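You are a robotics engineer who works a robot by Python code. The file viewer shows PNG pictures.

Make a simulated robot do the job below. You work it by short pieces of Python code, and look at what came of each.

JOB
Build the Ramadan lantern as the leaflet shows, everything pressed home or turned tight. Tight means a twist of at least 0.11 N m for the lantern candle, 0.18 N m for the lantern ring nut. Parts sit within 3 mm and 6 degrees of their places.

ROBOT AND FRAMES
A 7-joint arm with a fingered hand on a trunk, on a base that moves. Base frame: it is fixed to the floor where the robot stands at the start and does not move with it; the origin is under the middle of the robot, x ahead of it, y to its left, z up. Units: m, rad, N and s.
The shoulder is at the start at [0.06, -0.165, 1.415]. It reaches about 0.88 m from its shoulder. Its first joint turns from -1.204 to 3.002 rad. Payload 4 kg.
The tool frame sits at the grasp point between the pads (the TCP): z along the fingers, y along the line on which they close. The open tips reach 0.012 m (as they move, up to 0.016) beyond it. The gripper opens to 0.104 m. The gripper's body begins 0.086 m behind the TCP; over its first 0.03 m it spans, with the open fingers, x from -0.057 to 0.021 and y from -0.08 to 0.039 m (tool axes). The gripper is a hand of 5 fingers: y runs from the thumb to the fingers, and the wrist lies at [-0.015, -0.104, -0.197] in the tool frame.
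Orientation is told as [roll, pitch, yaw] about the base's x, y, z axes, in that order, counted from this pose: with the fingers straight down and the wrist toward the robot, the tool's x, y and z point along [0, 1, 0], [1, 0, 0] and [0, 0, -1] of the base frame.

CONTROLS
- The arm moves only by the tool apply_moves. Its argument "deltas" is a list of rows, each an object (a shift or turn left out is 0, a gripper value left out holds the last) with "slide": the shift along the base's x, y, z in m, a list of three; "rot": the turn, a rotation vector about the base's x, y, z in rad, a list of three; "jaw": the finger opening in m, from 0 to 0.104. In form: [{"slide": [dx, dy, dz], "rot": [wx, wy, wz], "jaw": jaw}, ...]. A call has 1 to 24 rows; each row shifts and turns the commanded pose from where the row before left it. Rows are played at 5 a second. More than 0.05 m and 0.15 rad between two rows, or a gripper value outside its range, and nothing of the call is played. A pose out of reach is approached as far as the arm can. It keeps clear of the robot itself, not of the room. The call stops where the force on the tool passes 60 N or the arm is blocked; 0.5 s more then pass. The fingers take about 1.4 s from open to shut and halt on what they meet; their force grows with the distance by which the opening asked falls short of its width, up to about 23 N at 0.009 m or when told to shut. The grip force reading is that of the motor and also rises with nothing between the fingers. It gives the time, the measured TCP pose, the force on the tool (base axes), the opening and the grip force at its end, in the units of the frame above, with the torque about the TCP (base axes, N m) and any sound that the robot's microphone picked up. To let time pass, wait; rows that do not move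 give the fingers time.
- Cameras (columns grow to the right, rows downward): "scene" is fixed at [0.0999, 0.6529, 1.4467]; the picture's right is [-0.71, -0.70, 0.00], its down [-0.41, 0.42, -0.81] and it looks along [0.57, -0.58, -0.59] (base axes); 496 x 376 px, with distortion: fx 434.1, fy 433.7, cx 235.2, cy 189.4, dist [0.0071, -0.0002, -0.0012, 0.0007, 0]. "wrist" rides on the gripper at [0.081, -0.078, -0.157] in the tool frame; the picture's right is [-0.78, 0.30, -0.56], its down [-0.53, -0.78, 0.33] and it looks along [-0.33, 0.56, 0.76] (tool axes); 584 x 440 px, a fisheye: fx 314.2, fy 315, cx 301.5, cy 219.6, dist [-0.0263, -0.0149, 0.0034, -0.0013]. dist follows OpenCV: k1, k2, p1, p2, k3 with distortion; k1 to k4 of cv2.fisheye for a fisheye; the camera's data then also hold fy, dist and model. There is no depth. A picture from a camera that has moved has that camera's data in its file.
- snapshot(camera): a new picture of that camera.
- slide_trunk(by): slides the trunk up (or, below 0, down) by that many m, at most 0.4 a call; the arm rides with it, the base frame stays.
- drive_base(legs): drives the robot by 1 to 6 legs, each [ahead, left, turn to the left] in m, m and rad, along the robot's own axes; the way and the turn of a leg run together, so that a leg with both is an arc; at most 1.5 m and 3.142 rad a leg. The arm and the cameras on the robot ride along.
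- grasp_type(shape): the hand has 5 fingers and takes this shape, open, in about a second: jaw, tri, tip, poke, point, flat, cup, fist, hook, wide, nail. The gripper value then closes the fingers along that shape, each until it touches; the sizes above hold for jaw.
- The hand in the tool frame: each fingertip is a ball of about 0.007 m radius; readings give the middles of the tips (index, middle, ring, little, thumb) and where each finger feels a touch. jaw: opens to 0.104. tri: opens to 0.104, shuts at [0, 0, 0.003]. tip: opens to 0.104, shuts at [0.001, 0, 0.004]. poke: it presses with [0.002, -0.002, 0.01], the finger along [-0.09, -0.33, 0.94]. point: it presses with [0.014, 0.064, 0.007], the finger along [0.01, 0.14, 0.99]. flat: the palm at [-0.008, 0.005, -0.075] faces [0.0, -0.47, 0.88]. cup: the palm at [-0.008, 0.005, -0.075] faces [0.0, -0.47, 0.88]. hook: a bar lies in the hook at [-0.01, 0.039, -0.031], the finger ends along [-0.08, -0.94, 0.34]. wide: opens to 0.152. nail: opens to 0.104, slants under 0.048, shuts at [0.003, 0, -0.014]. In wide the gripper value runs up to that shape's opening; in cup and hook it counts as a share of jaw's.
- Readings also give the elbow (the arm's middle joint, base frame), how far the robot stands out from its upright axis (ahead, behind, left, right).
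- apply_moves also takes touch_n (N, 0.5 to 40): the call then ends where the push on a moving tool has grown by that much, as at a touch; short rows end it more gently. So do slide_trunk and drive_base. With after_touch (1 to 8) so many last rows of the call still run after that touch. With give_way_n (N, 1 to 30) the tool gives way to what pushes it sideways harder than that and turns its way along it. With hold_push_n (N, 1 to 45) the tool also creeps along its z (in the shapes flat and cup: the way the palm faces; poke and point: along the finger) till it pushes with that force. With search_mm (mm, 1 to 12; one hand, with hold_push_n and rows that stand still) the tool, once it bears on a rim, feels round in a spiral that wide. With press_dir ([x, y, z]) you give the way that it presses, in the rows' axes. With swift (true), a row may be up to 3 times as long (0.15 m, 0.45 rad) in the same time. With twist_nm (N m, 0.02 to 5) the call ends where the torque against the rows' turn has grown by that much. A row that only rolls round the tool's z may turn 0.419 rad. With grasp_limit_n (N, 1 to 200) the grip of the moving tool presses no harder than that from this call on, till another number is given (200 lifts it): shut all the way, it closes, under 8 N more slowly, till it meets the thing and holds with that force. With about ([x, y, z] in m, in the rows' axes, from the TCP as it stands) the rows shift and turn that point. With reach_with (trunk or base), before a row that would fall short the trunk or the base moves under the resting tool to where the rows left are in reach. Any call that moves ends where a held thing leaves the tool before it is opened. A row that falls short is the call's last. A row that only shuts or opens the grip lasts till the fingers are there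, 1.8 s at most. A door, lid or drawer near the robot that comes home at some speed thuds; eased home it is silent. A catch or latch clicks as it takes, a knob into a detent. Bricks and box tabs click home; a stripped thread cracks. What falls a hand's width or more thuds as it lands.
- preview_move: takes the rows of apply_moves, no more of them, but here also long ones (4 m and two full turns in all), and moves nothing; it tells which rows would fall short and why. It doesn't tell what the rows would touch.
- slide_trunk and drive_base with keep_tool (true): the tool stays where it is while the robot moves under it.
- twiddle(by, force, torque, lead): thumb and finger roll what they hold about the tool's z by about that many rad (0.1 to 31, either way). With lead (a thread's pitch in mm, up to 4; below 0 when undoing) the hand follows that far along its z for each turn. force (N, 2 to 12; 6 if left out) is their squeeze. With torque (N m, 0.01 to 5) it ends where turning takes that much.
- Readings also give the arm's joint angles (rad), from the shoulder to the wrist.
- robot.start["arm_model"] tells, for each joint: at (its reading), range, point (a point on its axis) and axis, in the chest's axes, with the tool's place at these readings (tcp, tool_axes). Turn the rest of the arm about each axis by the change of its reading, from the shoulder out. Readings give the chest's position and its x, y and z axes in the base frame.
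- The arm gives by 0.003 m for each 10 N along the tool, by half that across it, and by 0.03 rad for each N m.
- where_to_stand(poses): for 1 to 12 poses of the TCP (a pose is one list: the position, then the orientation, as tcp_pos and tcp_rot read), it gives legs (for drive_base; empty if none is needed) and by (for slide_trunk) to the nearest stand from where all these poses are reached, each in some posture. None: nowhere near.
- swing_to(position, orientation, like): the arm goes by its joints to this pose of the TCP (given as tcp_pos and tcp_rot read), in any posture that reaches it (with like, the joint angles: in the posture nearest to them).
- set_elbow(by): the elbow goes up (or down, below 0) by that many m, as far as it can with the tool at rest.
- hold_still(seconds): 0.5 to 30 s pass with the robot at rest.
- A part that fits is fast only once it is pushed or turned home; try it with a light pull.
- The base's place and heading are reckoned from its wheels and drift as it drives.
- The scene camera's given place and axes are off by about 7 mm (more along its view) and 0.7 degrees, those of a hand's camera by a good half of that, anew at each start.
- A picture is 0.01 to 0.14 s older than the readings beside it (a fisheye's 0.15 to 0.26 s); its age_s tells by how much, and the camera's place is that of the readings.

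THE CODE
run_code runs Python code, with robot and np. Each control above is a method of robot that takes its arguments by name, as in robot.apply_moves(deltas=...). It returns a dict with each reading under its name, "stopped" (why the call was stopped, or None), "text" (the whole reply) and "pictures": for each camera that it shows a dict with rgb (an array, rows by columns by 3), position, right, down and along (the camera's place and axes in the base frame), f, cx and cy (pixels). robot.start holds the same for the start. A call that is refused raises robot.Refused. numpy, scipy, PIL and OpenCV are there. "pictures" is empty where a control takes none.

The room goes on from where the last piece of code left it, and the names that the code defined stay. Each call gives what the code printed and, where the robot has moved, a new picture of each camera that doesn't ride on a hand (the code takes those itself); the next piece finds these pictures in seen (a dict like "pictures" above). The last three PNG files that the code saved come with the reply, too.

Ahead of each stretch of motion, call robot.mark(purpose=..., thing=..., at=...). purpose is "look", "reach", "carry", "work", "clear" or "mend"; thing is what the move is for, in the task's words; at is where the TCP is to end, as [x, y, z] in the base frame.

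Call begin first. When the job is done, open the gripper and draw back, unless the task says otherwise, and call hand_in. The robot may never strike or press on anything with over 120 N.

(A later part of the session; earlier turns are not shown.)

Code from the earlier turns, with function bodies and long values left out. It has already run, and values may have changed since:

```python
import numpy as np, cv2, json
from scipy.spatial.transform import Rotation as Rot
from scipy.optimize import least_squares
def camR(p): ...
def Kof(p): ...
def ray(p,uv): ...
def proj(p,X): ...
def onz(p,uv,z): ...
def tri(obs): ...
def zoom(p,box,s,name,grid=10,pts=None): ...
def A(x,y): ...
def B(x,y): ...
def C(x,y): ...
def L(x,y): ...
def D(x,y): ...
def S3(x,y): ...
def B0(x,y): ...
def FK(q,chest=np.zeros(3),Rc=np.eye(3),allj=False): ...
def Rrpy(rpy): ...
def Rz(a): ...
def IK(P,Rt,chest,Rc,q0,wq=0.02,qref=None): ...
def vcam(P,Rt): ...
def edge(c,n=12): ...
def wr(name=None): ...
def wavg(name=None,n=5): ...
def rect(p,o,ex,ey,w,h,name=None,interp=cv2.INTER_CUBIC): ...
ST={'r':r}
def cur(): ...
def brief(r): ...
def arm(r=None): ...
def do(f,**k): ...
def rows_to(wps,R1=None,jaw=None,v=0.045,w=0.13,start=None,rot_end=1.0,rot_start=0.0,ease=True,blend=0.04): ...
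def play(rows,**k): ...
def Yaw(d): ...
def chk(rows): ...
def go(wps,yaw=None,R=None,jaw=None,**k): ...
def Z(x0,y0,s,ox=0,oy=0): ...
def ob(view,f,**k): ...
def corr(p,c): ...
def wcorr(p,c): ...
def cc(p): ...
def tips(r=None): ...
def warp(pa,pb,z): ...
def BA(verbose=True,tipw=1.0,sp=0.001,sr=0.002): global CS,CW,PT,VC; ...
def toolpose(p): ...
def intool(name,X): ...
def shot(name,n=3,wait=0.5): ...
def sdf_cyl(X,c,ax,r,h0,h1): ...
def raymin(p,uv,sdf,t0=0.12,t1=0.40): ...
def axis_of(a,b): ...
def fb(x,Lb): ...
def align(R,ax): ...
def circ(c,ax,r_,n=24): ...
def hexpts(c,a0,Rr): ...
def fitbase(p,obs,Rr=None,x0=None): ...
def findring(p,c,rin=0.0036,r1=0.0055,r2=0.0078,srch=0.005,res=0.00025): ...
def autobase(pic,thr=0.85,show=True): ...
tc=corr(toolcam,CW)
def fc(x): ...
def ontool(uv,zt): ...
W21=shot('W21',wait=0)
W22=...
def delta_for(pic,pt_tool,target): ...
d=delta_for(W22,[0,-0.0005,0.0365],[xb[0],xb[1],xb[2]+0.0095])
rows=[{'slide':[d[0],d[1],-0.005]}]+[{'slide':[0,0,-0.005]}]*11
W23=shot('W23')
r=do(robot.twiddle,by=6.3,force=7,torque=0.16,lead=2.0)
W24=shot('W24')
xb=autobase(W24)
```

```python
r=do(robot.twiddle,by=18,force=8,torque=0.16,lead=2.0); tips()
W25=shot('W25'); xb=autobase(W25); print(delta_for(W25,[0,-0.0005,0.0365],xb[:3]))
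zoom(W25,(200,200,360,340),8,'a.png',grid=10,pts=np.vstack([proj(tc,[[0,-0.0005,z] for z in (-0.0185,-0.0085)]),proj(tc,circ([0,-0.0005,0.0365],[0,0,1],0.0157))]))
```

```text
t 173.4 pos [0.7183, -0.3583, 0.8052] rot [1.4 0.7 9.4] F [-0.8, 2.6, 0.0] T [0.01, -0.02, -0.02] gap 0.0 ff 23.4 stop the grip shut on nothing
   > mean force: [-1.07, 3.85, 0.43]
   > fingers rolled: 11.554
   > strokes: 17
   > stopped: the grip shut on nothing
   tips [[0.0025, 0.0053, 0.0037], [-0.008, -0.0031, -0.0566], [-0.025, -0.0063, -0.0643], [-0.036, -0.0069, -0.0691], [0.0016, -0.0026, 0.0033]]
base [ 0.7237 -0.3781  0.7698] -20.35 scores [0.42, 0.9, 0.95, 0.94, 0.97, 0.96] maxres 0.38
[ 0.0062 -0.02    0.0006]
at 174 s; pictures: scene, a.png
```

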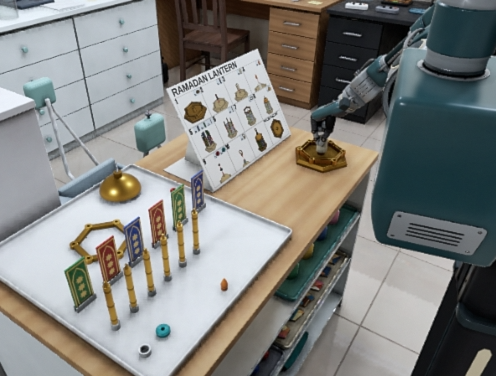

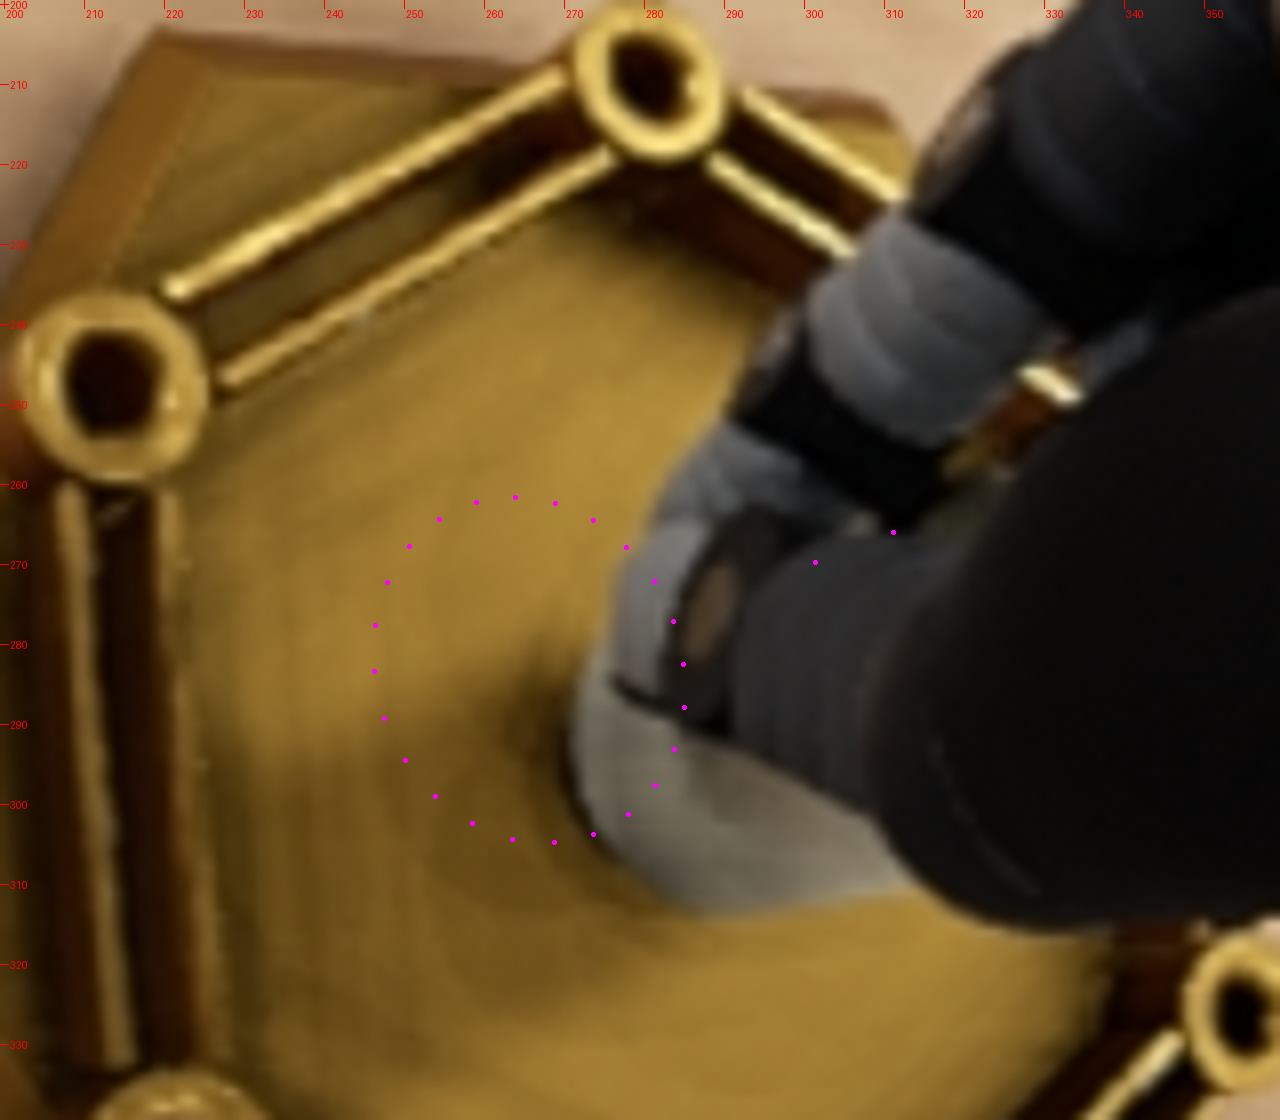

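```python
print(r['text']); print(ST['r']['text'])
BASE=xb.copy(); xb=autobase(W25)
zoom(W25,(130,130,440,440),4.5,'a.png',grid=10,pts=proj(cc(W25),np.vstack([hexpts(xb[:3],xb[3],0.066),circ([xb[0],xb[1],xb[2]-0.002],[0,0,1],0.0157)])))
zoom(robot.snapshot(camera='scene')['pictures']['scene'],(290,95,355,180),12,'b.png',grid=5)
```

```text
time: 173.4
tcp_pos: [0.7183, -0.3583, 0.8052]
tcp_rot: [0.025, 0.013, 0.164]
contact_force: [-0.8, 2.6, 0.0]
mean force: [-1.07, 3.85, 0.43]
torque: [0.01, -0.02, -0.02]
finger_gap: 0.0
finger_force: 23.4
shape: tip
fingertips: [[0.0025, 0.0053, 0.0037], [-0.008, -0.0031, -0.0566], [-0.025, -0.0063, -0.0643], [-0.036, -0.0069, -0.0691], [0.0016, -0.0026, 0.0033]]
joint angles: [0.712, 1.922, -1.681, 1.669, 0.138, 0.117, 1.62]
elbow: [0.4221, -0.3738, 1.2577]
trunk travel left (down, up): [-0.68, 0.23]
robot x, y, heading: [0.2253, 0.0772, 0.42]
stands out: [0.313, 0.24, 0.24, 0.669]
chest position: [0.2287, 0.074, 1.1851]
chest axes: [[0.9122, 0.4097, -0.0003], [-0.4097, 0.9122, 0.0042], [0.002, -0.0037, 1.0]]
fingers rolled: 11.554
strokes: 17
stopped: the grip shut on nothing
time: 173.9
tcp_pos: [0.7185, -0.3582, 0.8054]
tcp_rot: [0.025, 0.013, 0.164]
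contact_force: [-1.0, 2.7, -0.8]
mean force: [-0.52, 2.41, -0.78]
torque: [0.0, 0.01, 0.01]
finger_gap: 0.0
finger_force: 11.4
shape: tip
fingertips: [[0.0014, 0.0061, 0.0037], [-0.0076, -0.002, -0.0593], [-0.0247, -0.0047, -0.0664], [-0.0371, -0.0052, -0.0711], [0.0016, -0.0026, 0.0033]]
joint angles: [0.714, 1.922, -1.681, 1.669, 0.138, 0.117, 1.62]
elbow: [0.4221, -0.3738, 1.2577]
trunk travel left (down, up): [-0.68, 0.23]
robot x, y, heading: [0.2253, 0.0772, 0.42]
stands out: [0.314, 0.24, 0.24, 0.669]
chest position: [0.2287, 0.0741, 1.1852]
chest axes: [[0.9122, 0.4098, -0.0004], [-0.4098, 0.9122, 0.0042], [0.002, -0.0037, 1.0]]
base [ 0.7234 -0.3781  0.7699] -20.49 scores [0.34, 0.93, 0.97, 0.94, 0.96, 0.96] maxres 0.16
at 174 s; pictures: a.png, b.png
```

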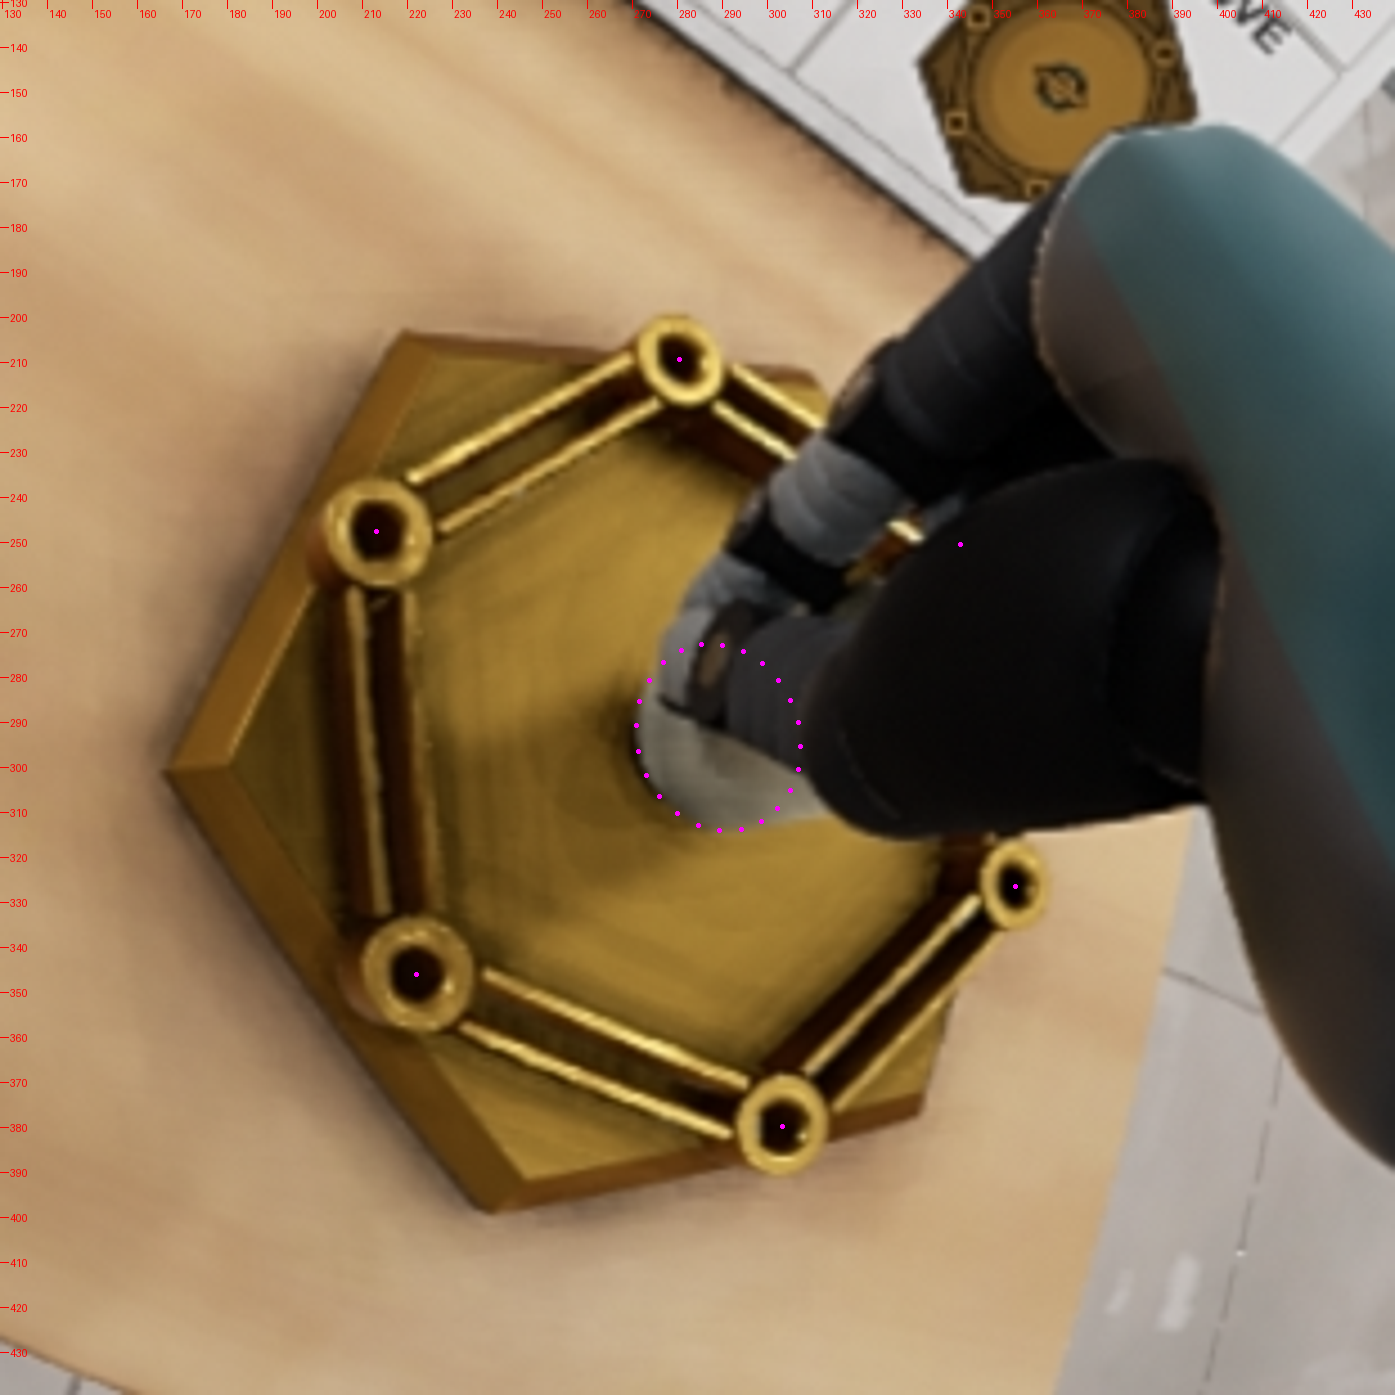

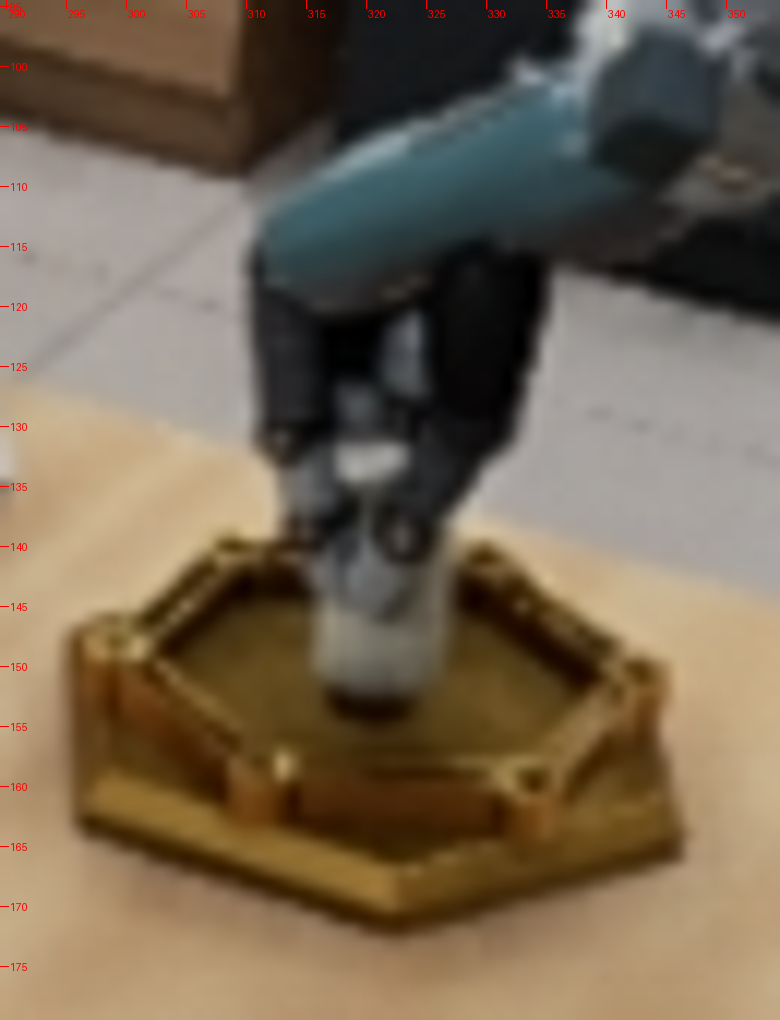

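```python
BASE=xb.copy()
robot.mark(purpose='mend',thing='lantern candle',at=[float(xb[0]),float(xb[1]),0.803])
P,R=cur()
r=go([P+[0,0.004,0.004],P+[0,0.003,0.03],[xb[0],xb[1],0.845]],yaw=10,v=0.02,blend=0.01)
r=do(robot.grasp_type,shape='tri')
W26=shot('W26'); xb=autobase(W26); BASE=xb.copy()
d=delta_for(W26,[0,-0.001,0.0],[xb[0],xb[1],xb[2]+0.032]); print(d)
P,R=cur()
r=go([P+d*[1,1,0.4],P+d],v=0.015,jaw=0.045,blend=0.01); arm()
W27=shot('W27'); xb=autobase(W27); print(delta_for(W27,[0,-0.001,0.0],[xb[0],xb[1],xb[2]+0.032])); tips()
zoom(W27,(200,200,360,340),8,'a.png',grid=10,pts=proj(cc(W27),np.vstack([[xb[0],xb[1],xb[2]+0.053],circ([xb[0],xb[1],xb[2]-0.002],[0,0,1],0.0157)])))
```

```text
t 174.9 pos [0.7198, -0.3547, 0.8143] rot [1.4 0.6 9.3] F [0.6, 0.3, 0.9] T [-0.01, -0.03, 0.02] gap 0.0 ff 8.2 stop stopped in row 3: the held thing left the tool; the commanded pose is now the measured one
   > joints allow a turn about the tool's z of: [2.967, -6.283]
   > stopped in row 3: the held thing left the tool; the commanded pose is now the measured one
t 175.8 pos [0.7192, -0.355, 0.813] rot [1.4 0.6 9.3] F [-0.2, -0.3, -0.2] T [0.02, 0.03, 0.0] gap 0.0926 ff 0.0 stop None
base [ 0.7227 -0.3783  0.7691] -20.59 scores [0.4, 0.45, 0.95, 0.94, 0.92, 0.96] maxres 0.21
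[ 0.0045 -0.0224 -0.0126]
t 177.3 pos [0.7231, -0.377, 0.8014] rot [1.4 0.6 9.3] F [0.0, -0.1, 0.3] T [0.0, 0.03, 0.01] gap 0.055 ff 4.3 stop None
   > joints allow a turn about the tool's z of: [3.142, -6.283]
   q [0.723, 1.901, -1.698, 1.593, 0.161, 0.169, 1.595] elb [0.427, -0.3712, 1.2508] chest [0.2275, 0.0744, 1.1851]
base [ 0.7232 -0.3788  0.7683] -20.5 scores [0.31, 0.27, 0.97, 0.9, 0.95, 0.96] maxres 0.31
[ 0.0001 -0.0003 -0.0008]
   tips [[0.0083, 0.0305, 0.0039], [-0.0093, 0.0309, 0.004], [-0.0247, -0.0065, -0.0564], [-0.0367, -0.0079, -0.0622], [-0.0008, -0.0304, 0.0032]]
at 178 s; pictures: scene, a.png
```

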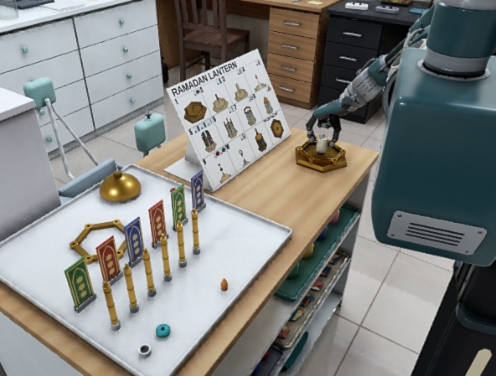

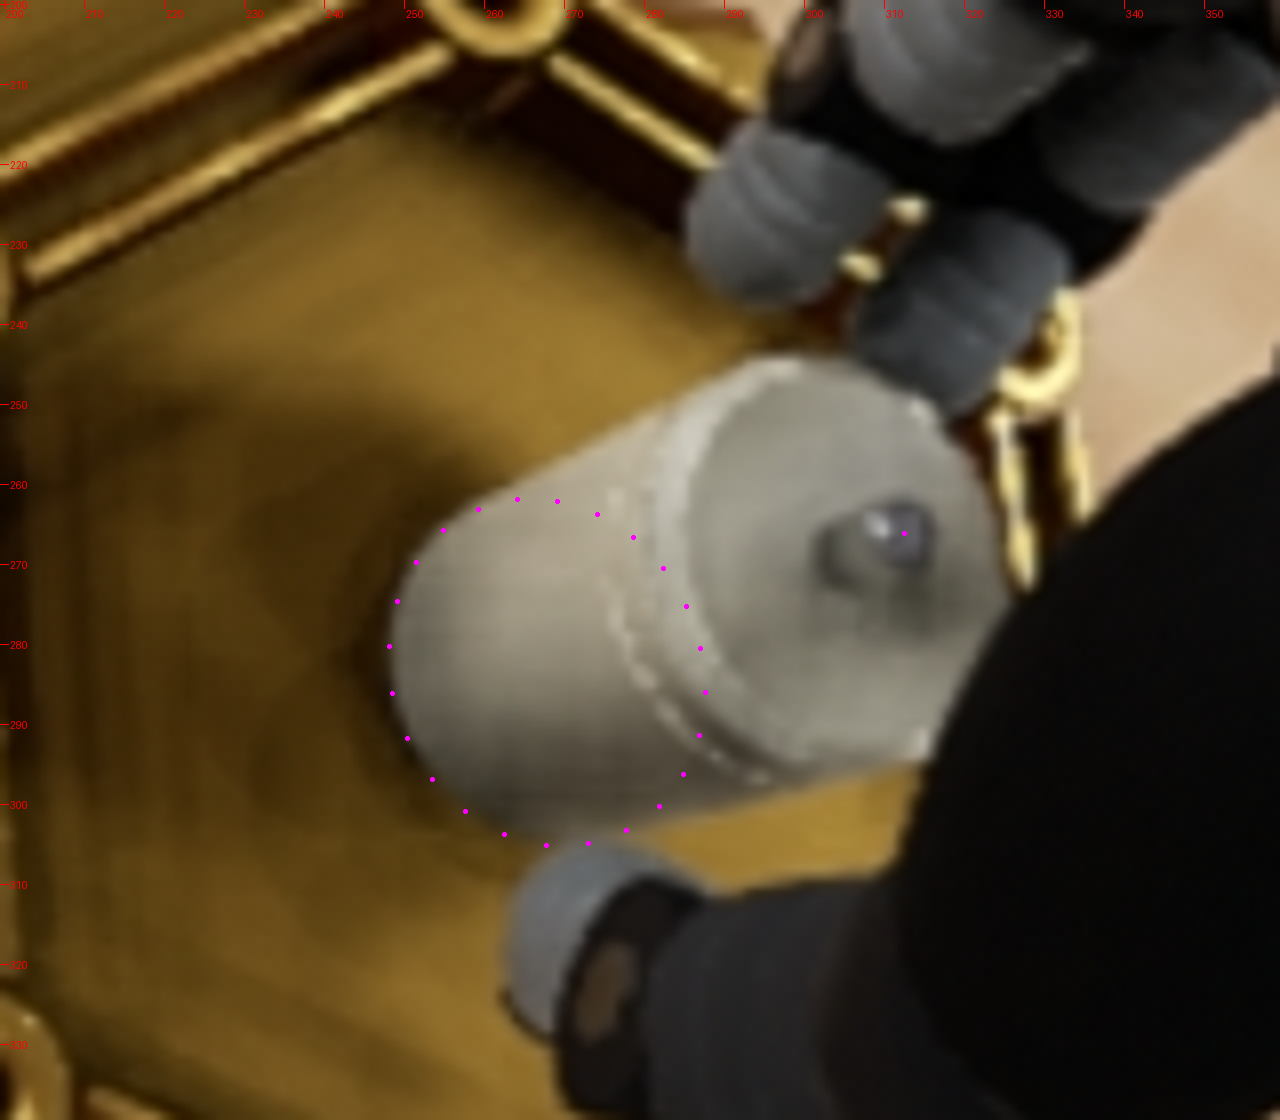

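```python
P,R=cur()
rv=Rot.from_matrix(Yaw(9.3)@R.T).as_rotvec()
r=do(robot.apply_moves,deltas=[{'rot':rv.tolist(),'jaw':0.04},{'jaw':0.0}],grasp_limit_n=16); tips()
robot.mark(purpose='work',thing='lantern candle',at=cur()[0].tolist())
r=do(robot.apply_moves,deltas=[{'rot':[0,0,-0.05]}]*16,twist_nm=0.15); tips()
W28=shot('W28'); brief(ST['r']); xb=autobase(W28)
zoom(W28,(200,200,360,340),8,'a.png',grid=10,pts=proj(cc(W28),np.vstack([[xb[0],xb[1],xb[2]+0.053],circ([xb[0],xb[1],xb[2]-0.002],[0,0,1],0.0157)])))
```

```text
t 179.7 pos [0.7232, -0.3782, 0.8021] rot [-0.2  0.3  9.2] F [-0.6, -0.2, 0.5] T [-0.01, -0.01, -0.07] gap 0.0248 ff 15.8 stop None
   > touch: [[0.007, 0.014, 0.0034], [-0.0074, 0.0139, 0.0032], -, -, [-0.0007, -0.0164, 0.0029]]
   > joints allow a turn about the tool's z of: [3.142, -6.283]
   tips [[0.0088, 0.018, 0.0039], [-0.0086, 0.0189, 0.0029], [-0.0248, -0.0068, -0.061], [-0.037, -0.0081, -0.0671], [0.0004, -0.0211, 0.0031]]
t 181.5 pos [0.7227, -0.3766, 0.8008] rot [ 0.2  0.4 -4.2] F [-0.8, 0.5, 0.5] T [0.02, -0.03, 0.18] gap 0.0233 ff 16.2 stop stopped in row 6: the torque grew by the amount asked; the commanded pose is now the measured one
   > touch: [[0.0073, 0.0137, 0.0037], [-0.0061, 0.0146, 0.0036], -, -, [-0.0022, -0.0145, 0.0028]]
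   > joints allow a turn about the tool's z of: [2.793, -6.283]
   > stopped in row 6: the torque grew by the amount asked; the commanded pose is now the measured one
   tips [[0.0085, 0.0172, 0.0037], [-0.0096, 0.0189, 0.0037], [-0.0254, -0.0038, -0.0656], [-0.0371, -0.0054, -0.0709], [-0.003, -0.0201, 0.0032]]
t 182.1 pos [0.7227, -0.3768, 0.8008] rot [ 0.2  0.4 -4.1] F [0.0, 0.0, 0.1] T [0.0, -0.01, 0.19] gap 0.0233 ff 15.9 stop None
   > mean force: [-0.99, 0.4, 0.19]
   > touch: [[0.0073, 0.0132, 0.0037], [-0.0058, 0.0154, 0.0036], -, -, [-0.0021, -0.0153, 0.0032]]
base [ 0.7229 -0.3789  0.7681] -20.44 scores [0.52, 0.36, 0.96, 0.97, 0.96, 0.97] maxres 0.22
at 182 s; pictures: scene, a.png
```

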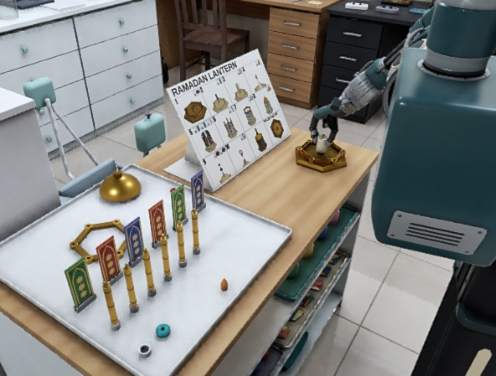

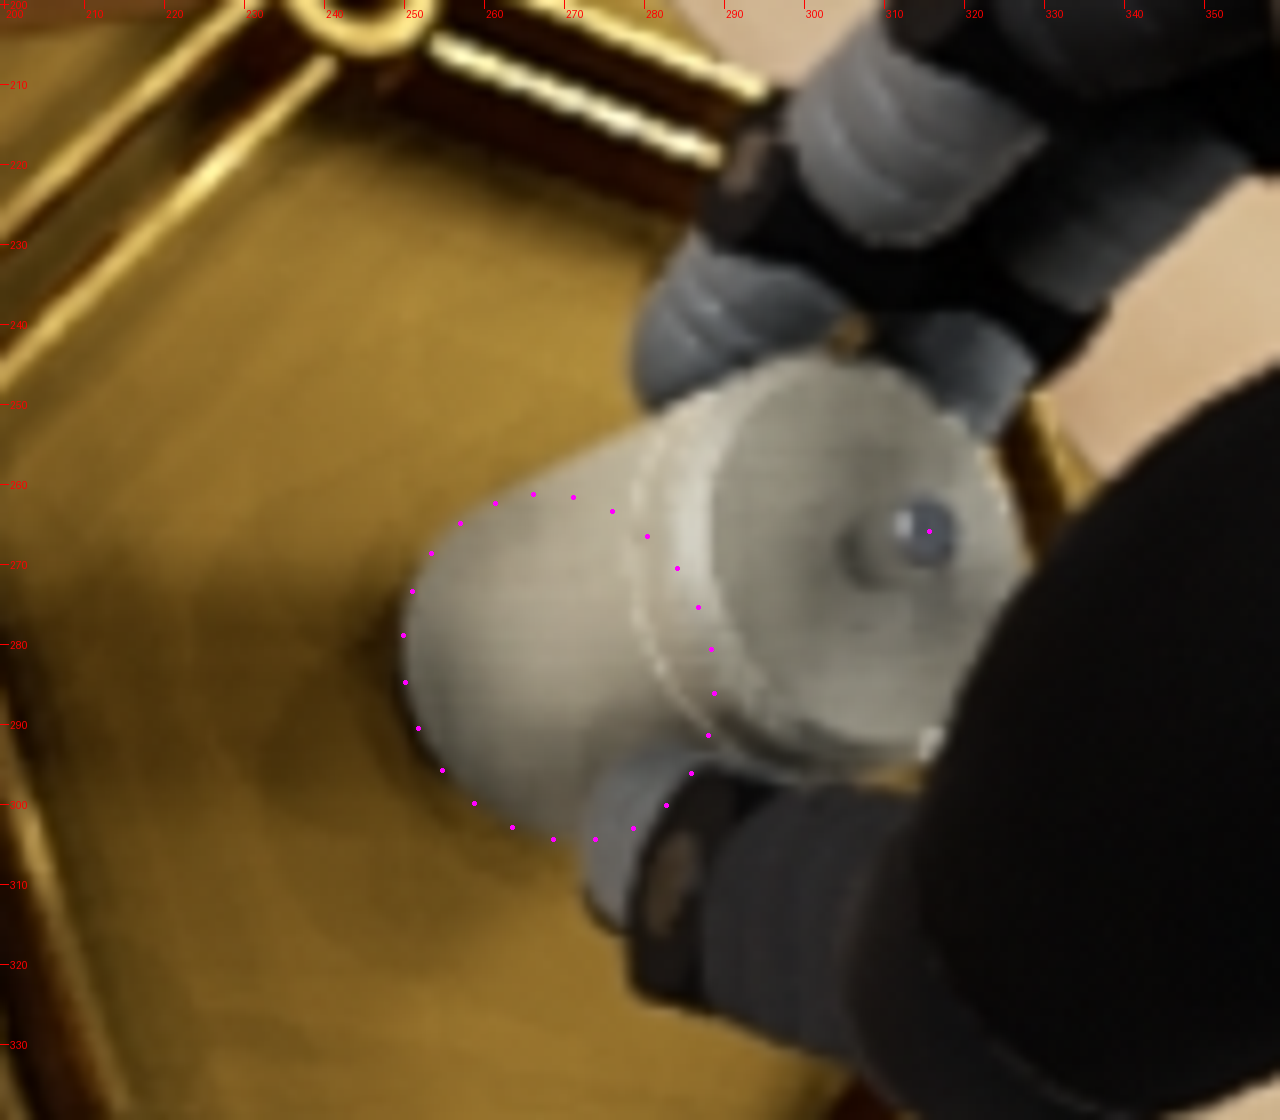

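```python
BASE=xb.copy()
class Stop(Exception): pass
def play(rows,**k):
    r=None
    while rows:
        m=len(rows) if len(rows)<=24 else min(24,(len(rows)+1)//2)
        r=do(robot.apply_moves,deltas=rows[:m],**k); rows=rows[m:]
        if r['stopped'] or 'out of reach' in r['text']: raise Stop(r['stopped'] or 'out of reach')
    return r
def brief(r):
    print('t',r['time'],'pos',r['tcp_pos'],'rot',np.degrees(r['tcp_rot']).round(1),'F',r['contact_force'],'T',r['torque'],'gap',r['finger_gap'],'ff',r['finger_force'])
    known=('time','tcp_pos','tcp_rot','contact_force','torque','finger_gap','finger_force','shape','fingertips','joint angles','elbow','trunk travel','robot x','stands out','chest ','joints allow')
    for l in r['text'].split('\n'):
        if not l.startswith(known): print('   >',l)
robot.mark(purpose='clear',thing='lantern candle',at=[0.723,-0.377,0.89])
r=do(robot.apply_moves,deltas=[{'rot':[0,0,0.05],'jaw':0.045},{},{}],grasp_limit_n=200)
r=do(robot.slide_trunk,by=0.09)
robot.mark(purpose='reach',thing='flame',at=[0.552,0.211,0.758])
r=do(robot.grasp_type,shape='tip')
r=go([[0.72,-0.10,0.895],[0.57,0.18,0.89],[0.552,0.211,0.80]],yaw=35,jaw=0.035,blend=0.07); arm()
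W29=shot('W29'); tips()
zoom(W29,(200,210,340,350),9,'a.png',grid=10,pts=proj(cc(W29),[PT['flame'],PT['flame']*[1,1,0]+[0,0,0.744]]))
```

```text
t 183.2 pos [0.7227, -0.3769, 0.801] rot [ 0.3  0.3 -1.8] F [-0.4, -0.3, 0.0] T [0.0, -0.02, 0.0] gap 0.0423 ff 0.0
   > mean force: [0.03, -0.2, 0.27]
t 184.8 pos [0.7251, -0.377, 0.89] rot [ 0.3  0.3 -1.8] F [0.1, -0.2, 0.3] T [0.04, 0.03, 0.0] gap 0.0458 ff 0.1
t 185.7 pos [0.7239, -0.3762, 0.8907] rot [ 0.3  0.3 -1.8] F [0.3, -0.4, -0.4] T [0.02, 0.03, 0.0] gap 0.0966 ff 0.0
t 189.9 pos [0.5523, 0.2116, 0.8017] rot [-0.2 -0.1 35.1] F [-0.4, -0.6, 0.7] T [-0.02, 0.05, -0.05] gap 0.0361 ff 0.1
   q [0.606, 0.672, -1.567, 2.131, -0.03, -1.349, 1.415] elb [0.5746, -0.16, 1.0466] chest [0.2294, 0.0778, 1.2743]
   tips [[0.0013, 0.0243, 0.004], [-0.0086, -0.0045, -0.0466], [-0.0248, -0.0068, -0.0557], [-0.0361, -0.0075, -0.0619], [0.0002, -0.0263, 0.0035]]
at 190 s; pictures: scene, a.png
```

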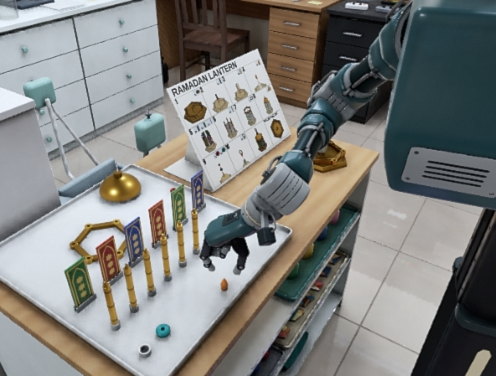

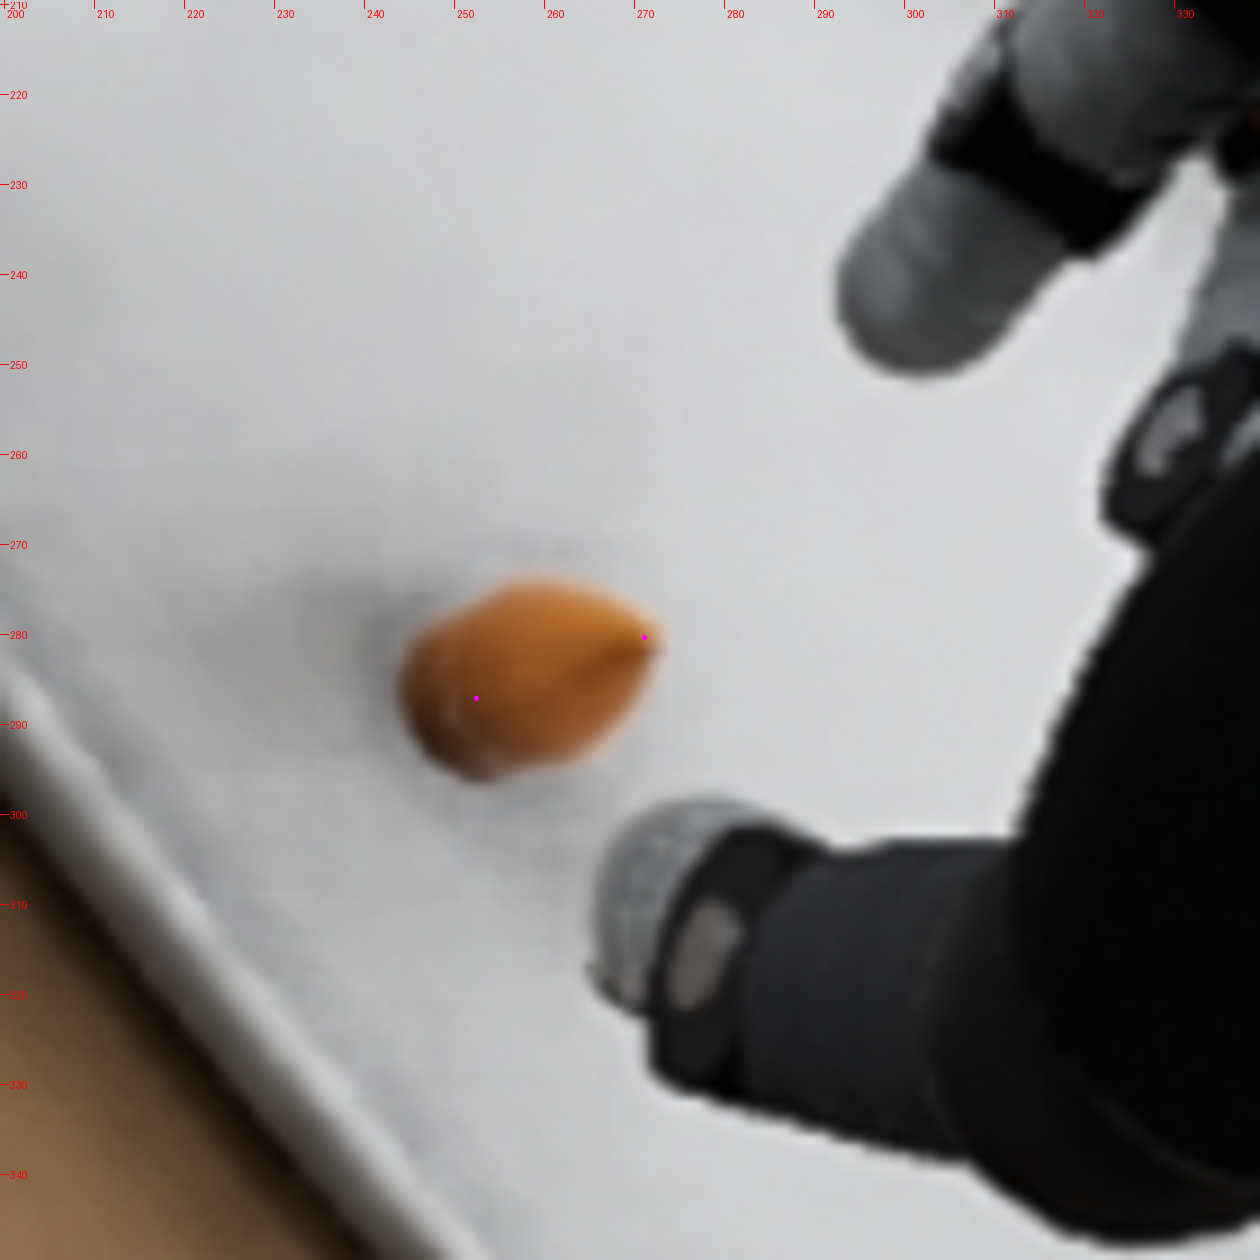

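```python
fl=np.array([PT['flame'][0],PT['flame'][1],0.744])
d=delta_for(W29,[0.0003,-0.0006,0.0135],fl); print(d)
P,R=cur(); r=go([P+d],v=0.015,jaw=0.028)
W30=shot('W30'); tips()
zoom(W30,(240,220,340,320),12,'a.png',grid=10,pts=proj(tc,np.vstack([[0.0003,-0.0006,-0.0175],circ([0.0003,-0.0006,0.0135],[0,0,1],0.0073)])))
```

```text
[ 0.0002  0.0004 -0.045 ]
t 191.9 pos [0.5519, 0.2129, 0.7572] rot [-0.1  0.  35.1] F [0.0, 2.3, 1.7] T [-0.02, -0.01, -0.01] gap 0.0273 ff 0.1
   > touch: [[0.0029, 0.0228, 0.0115], -, -, -, [0.0043, -0.0251, 0.012]]
   tips [[-0.0004, 0.0215, 0.0038], [-0.0086, -0.0045, -0.0466], [-0.0248, -0.0068, -0.0557], [-0.0361, -0.0075, -0.0619], [0.0004, -0.0217, 0.0024]]
at 192 s; pictures: scene, a.png
```

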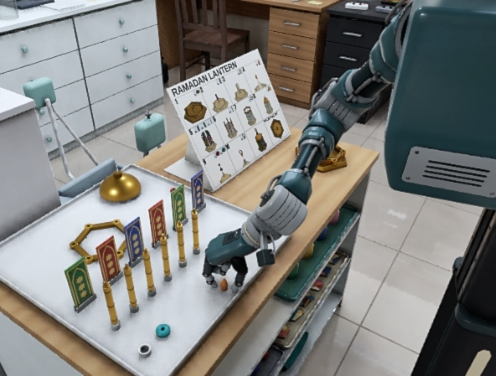

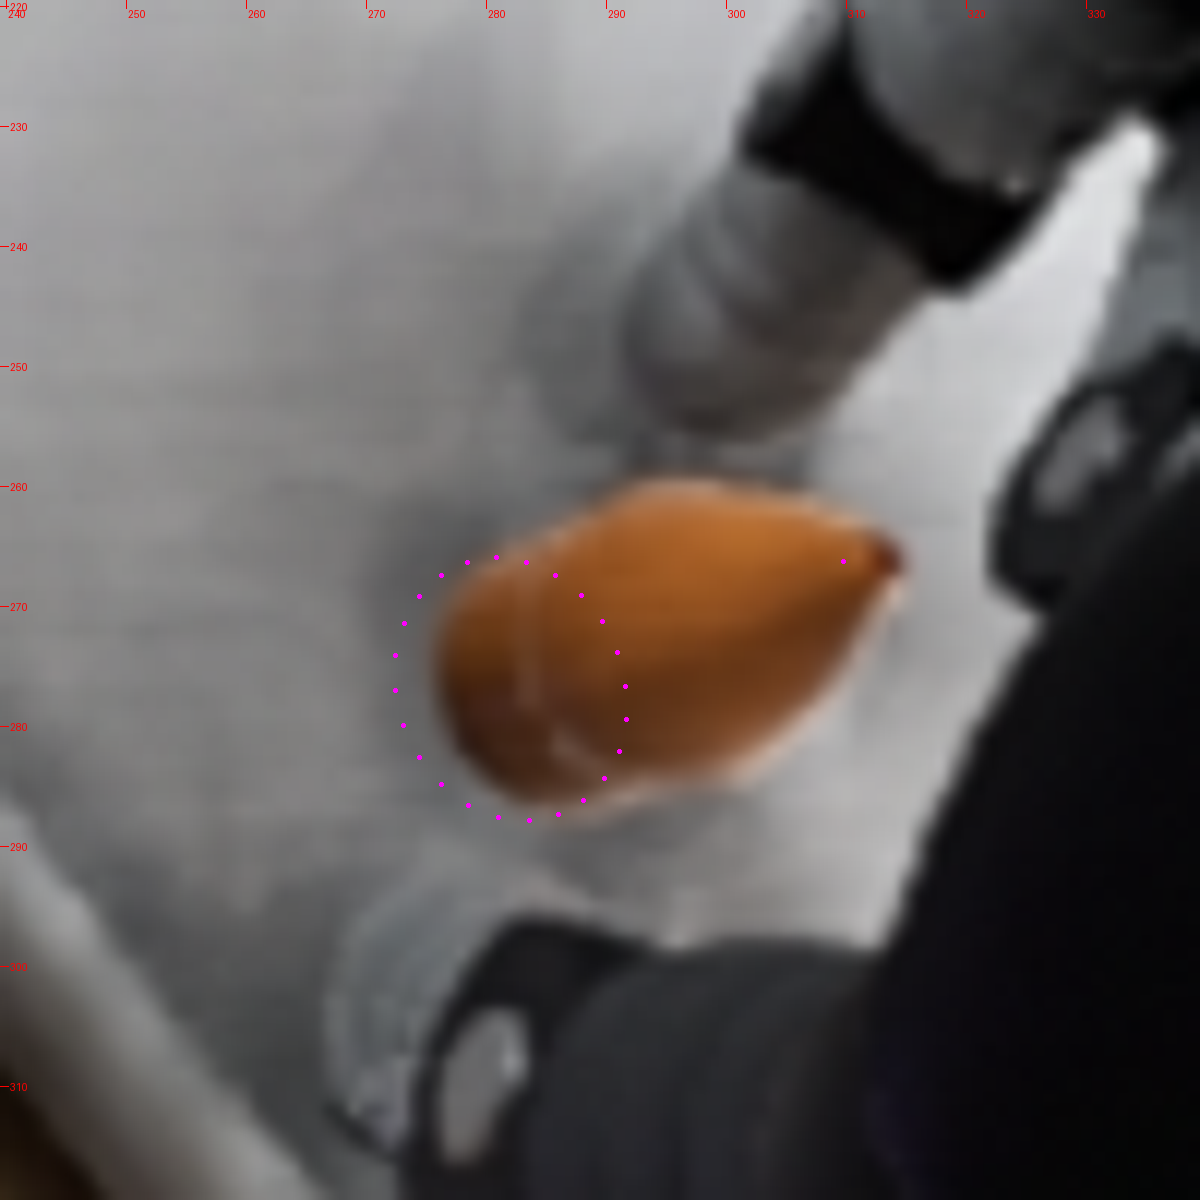

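```python
f30=Z(240,220,12)
sil=np.array([f30(*x) for x in [(433,670),(450,610),(490,568),(455,750),(500,795),(560,820)]])
s=least_squares(lambda x:raymin(tc,sil,lambda X:sdf_cyl(X,np.array([x[0],x[1],0]),np.array([0,0,1.]),x[2],0.003,0.0117))/0.0003,[0,0,0.007],x_scale=0.001,diff_step=None); print(s.x)
o=ontool(f30(888,557),0.0117-0.0305); print(o)
P,R=cur(); off=(s.x[:2]+o[:2])/2-[0.0002,-0.0004]; d=R@np.r_[off,0]+[0,0,0.0018]; print(d)
r=do(robot.apply_moves,deltas=[{'slide':d.tolist()},{},{'jaw':0.0}],grasp_limit_n=8); tips()
W31=shot('W31',wait=0)
zoom(W31,(240,220,340,320),12,'a.png',grid=10,pts=proj(tc,np.vstack([[0.0002,-0.0004,-0.017],circ([0.0002,-0.0004,0.0135],[0,0,1],0.007)])))
```

```text
[-0.001  -0.0002  0.0073]
[-0.0012  0.0002 -0.0188]
[ 0.0011 -0.0008  0.0018]
t 193.4 pos [0.553, 0.2107, 0.7583] rot [-0.1  0.  35. ] F [-0.4, -0.3, 1.2] T [0.04, 0.03, -0.02] gap 0.0128 ff 0.1
   > mean force: [0.2, 0.17, 0.37]
   > touch: [[0.0023, 0.0121, 0.0082], -, -, -, [0.0017, -0.0075, 0.0028]]
   tips [[0.0012, 0.0142, 0.0042], [-0.0086, -0.0045, -0.0466], [-0.0248, -0.0068, -0.0557], [-0.0361, -0.0075, -0.0619], [0.0002, -0.0146, 0.003]]
at 193 s; pictures: scene, a.png
```

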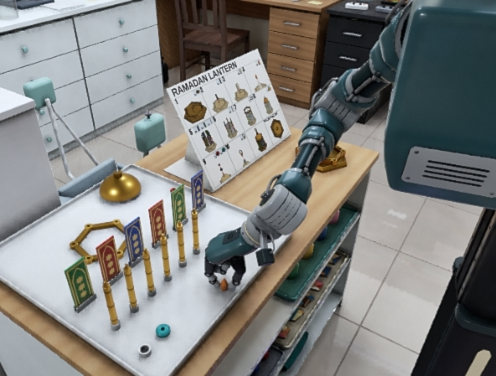

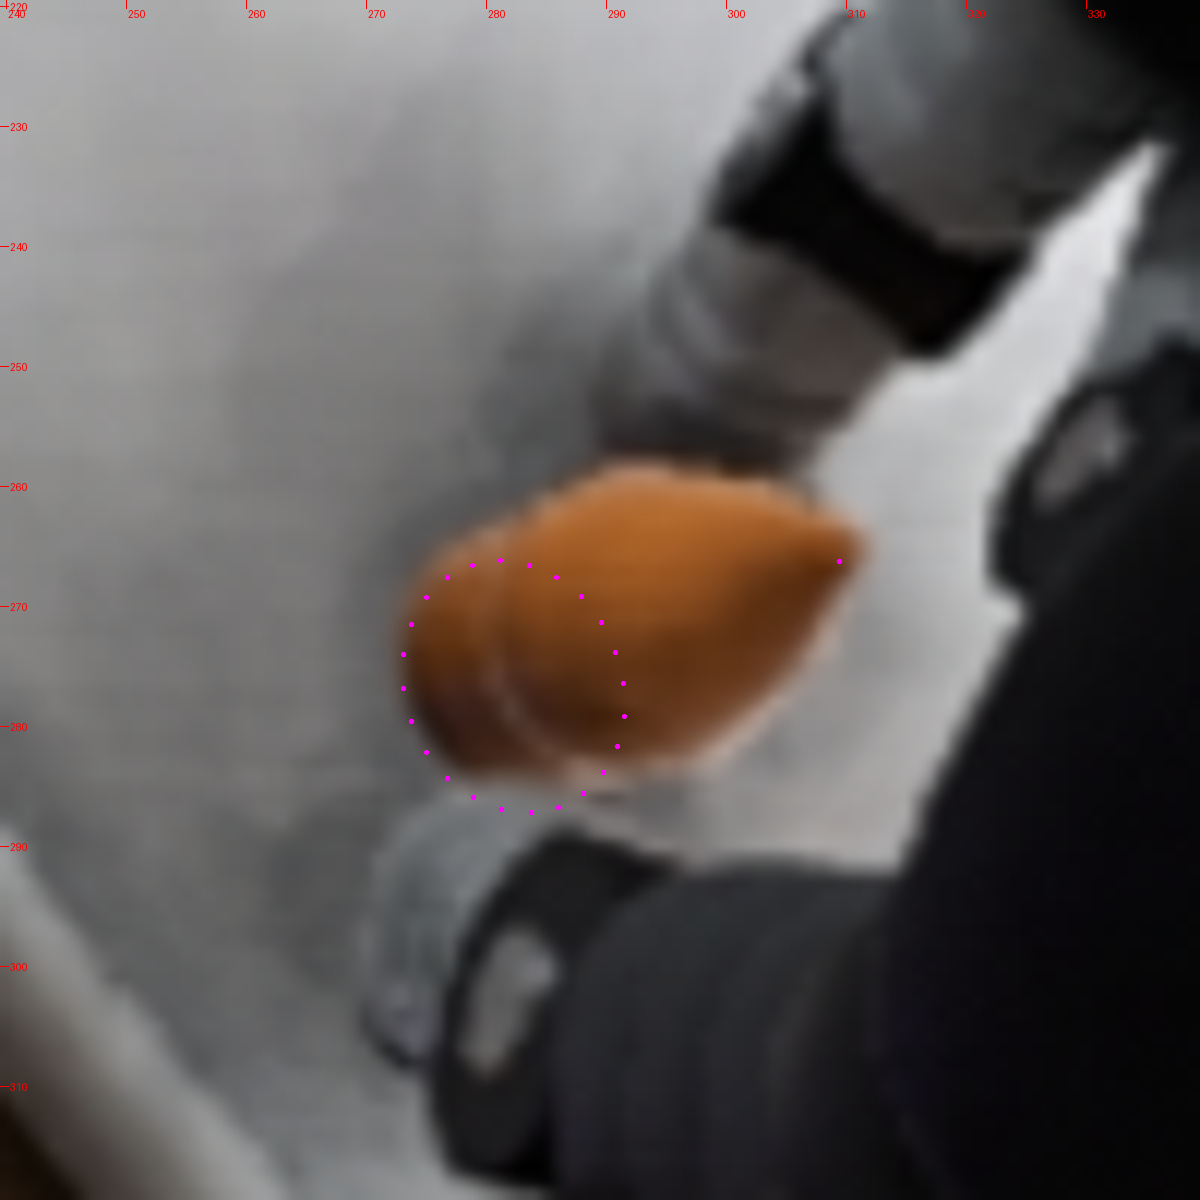

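```python
r=do(robot.apply_moves,deltas=[{'jaw':0.0},{}]); tips()
assert r['finger_gap']>0.009 and r['finger_force']>4
robot.mark(purpose='carry',thing='flame',at=[float(BASE[0]),float(BASE[1]),0.845])
P,R=cur()
r=go([P+[0,0,0.10],[0.68,-0.05,0.875],[BASE[0],BASE[1]+0.01,0.885],[BASE[0],BASE[1],0.846]],yaw=-20,rot_start=0.12,rot_end=0.9,blend=0.06); tips(); arm()
W32=shot('W32'); xb=autobase(W32)
zoom(W32,(230,220,340,320),12,'a.png',grid=10,pts=np.vstack([proj(tc,np.vstack([[0.0002,-0.0004,-0.017],circ([0.0002,-0.0004,0.0135],[0,0,1],0.007)])),proj(cc(W32),np.array([[xb[0],xb[1],xb[2]+h] for h in (0.043,0.053)]))]))
```

```text
t 194.3 pos [0.5529, 0.2108, 0.7582] rot [-0.1  0.  35. ] F [0.6, -0.9, -0.4] T [-0.02, 0.01, 0.0] gap 0.012 ff 7.9
   > mean force: [-0.06, -0.37, 0.21]
   > touch: [[0.0006, 0.0068, 0.0032], -, -, -, [0.0021, -0.0071, 0.0016]]
   tips [[0.0009, 0.0119, 0.0043], [-0.0086, -0.0039, -0.0531], [-0.025, -0.0075, -0.061], [-0.0357, -0.0078, -0.0677], [0.0001, -0.013, 0.0031]]
t 198.4 pos [0.7221, -0.3787, 0.8446] rot [ -0.3   0.2 -19.8] F [-0.1, -0.4, -0.5] T [0.02, 0.0, 0.01] gap 0.0119 ff 8.5
   > touch: [[0.0003, 0.0079, 0.0027], -, -, -, [-0.0002, -0.0068, 0.0026]]
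   tips [[0.0012, 0.0112, 0.0036], [-0.0077, -0.0028, -0.0577], [-0.0244, -0.0041, -0.0646], [-0.0365, -0.0056, -0.0701], [0.0006, -0.0125, 0.0015]]
   q [0.654, 1.801, -1.703, 1.696, 0.047, -0.335, 2.138] elb [0.4503, -0.3699, 1.3159] chest [0.2283, 0.0737, 1.2736]
base [ 0.7236 -0.3798  0.7677] -20.34 scores [0.95, 0.37, 0.97, 0.98, 0.97, 0.97] maxres 0.18
at 199 s; pictures: scene, a.png
```

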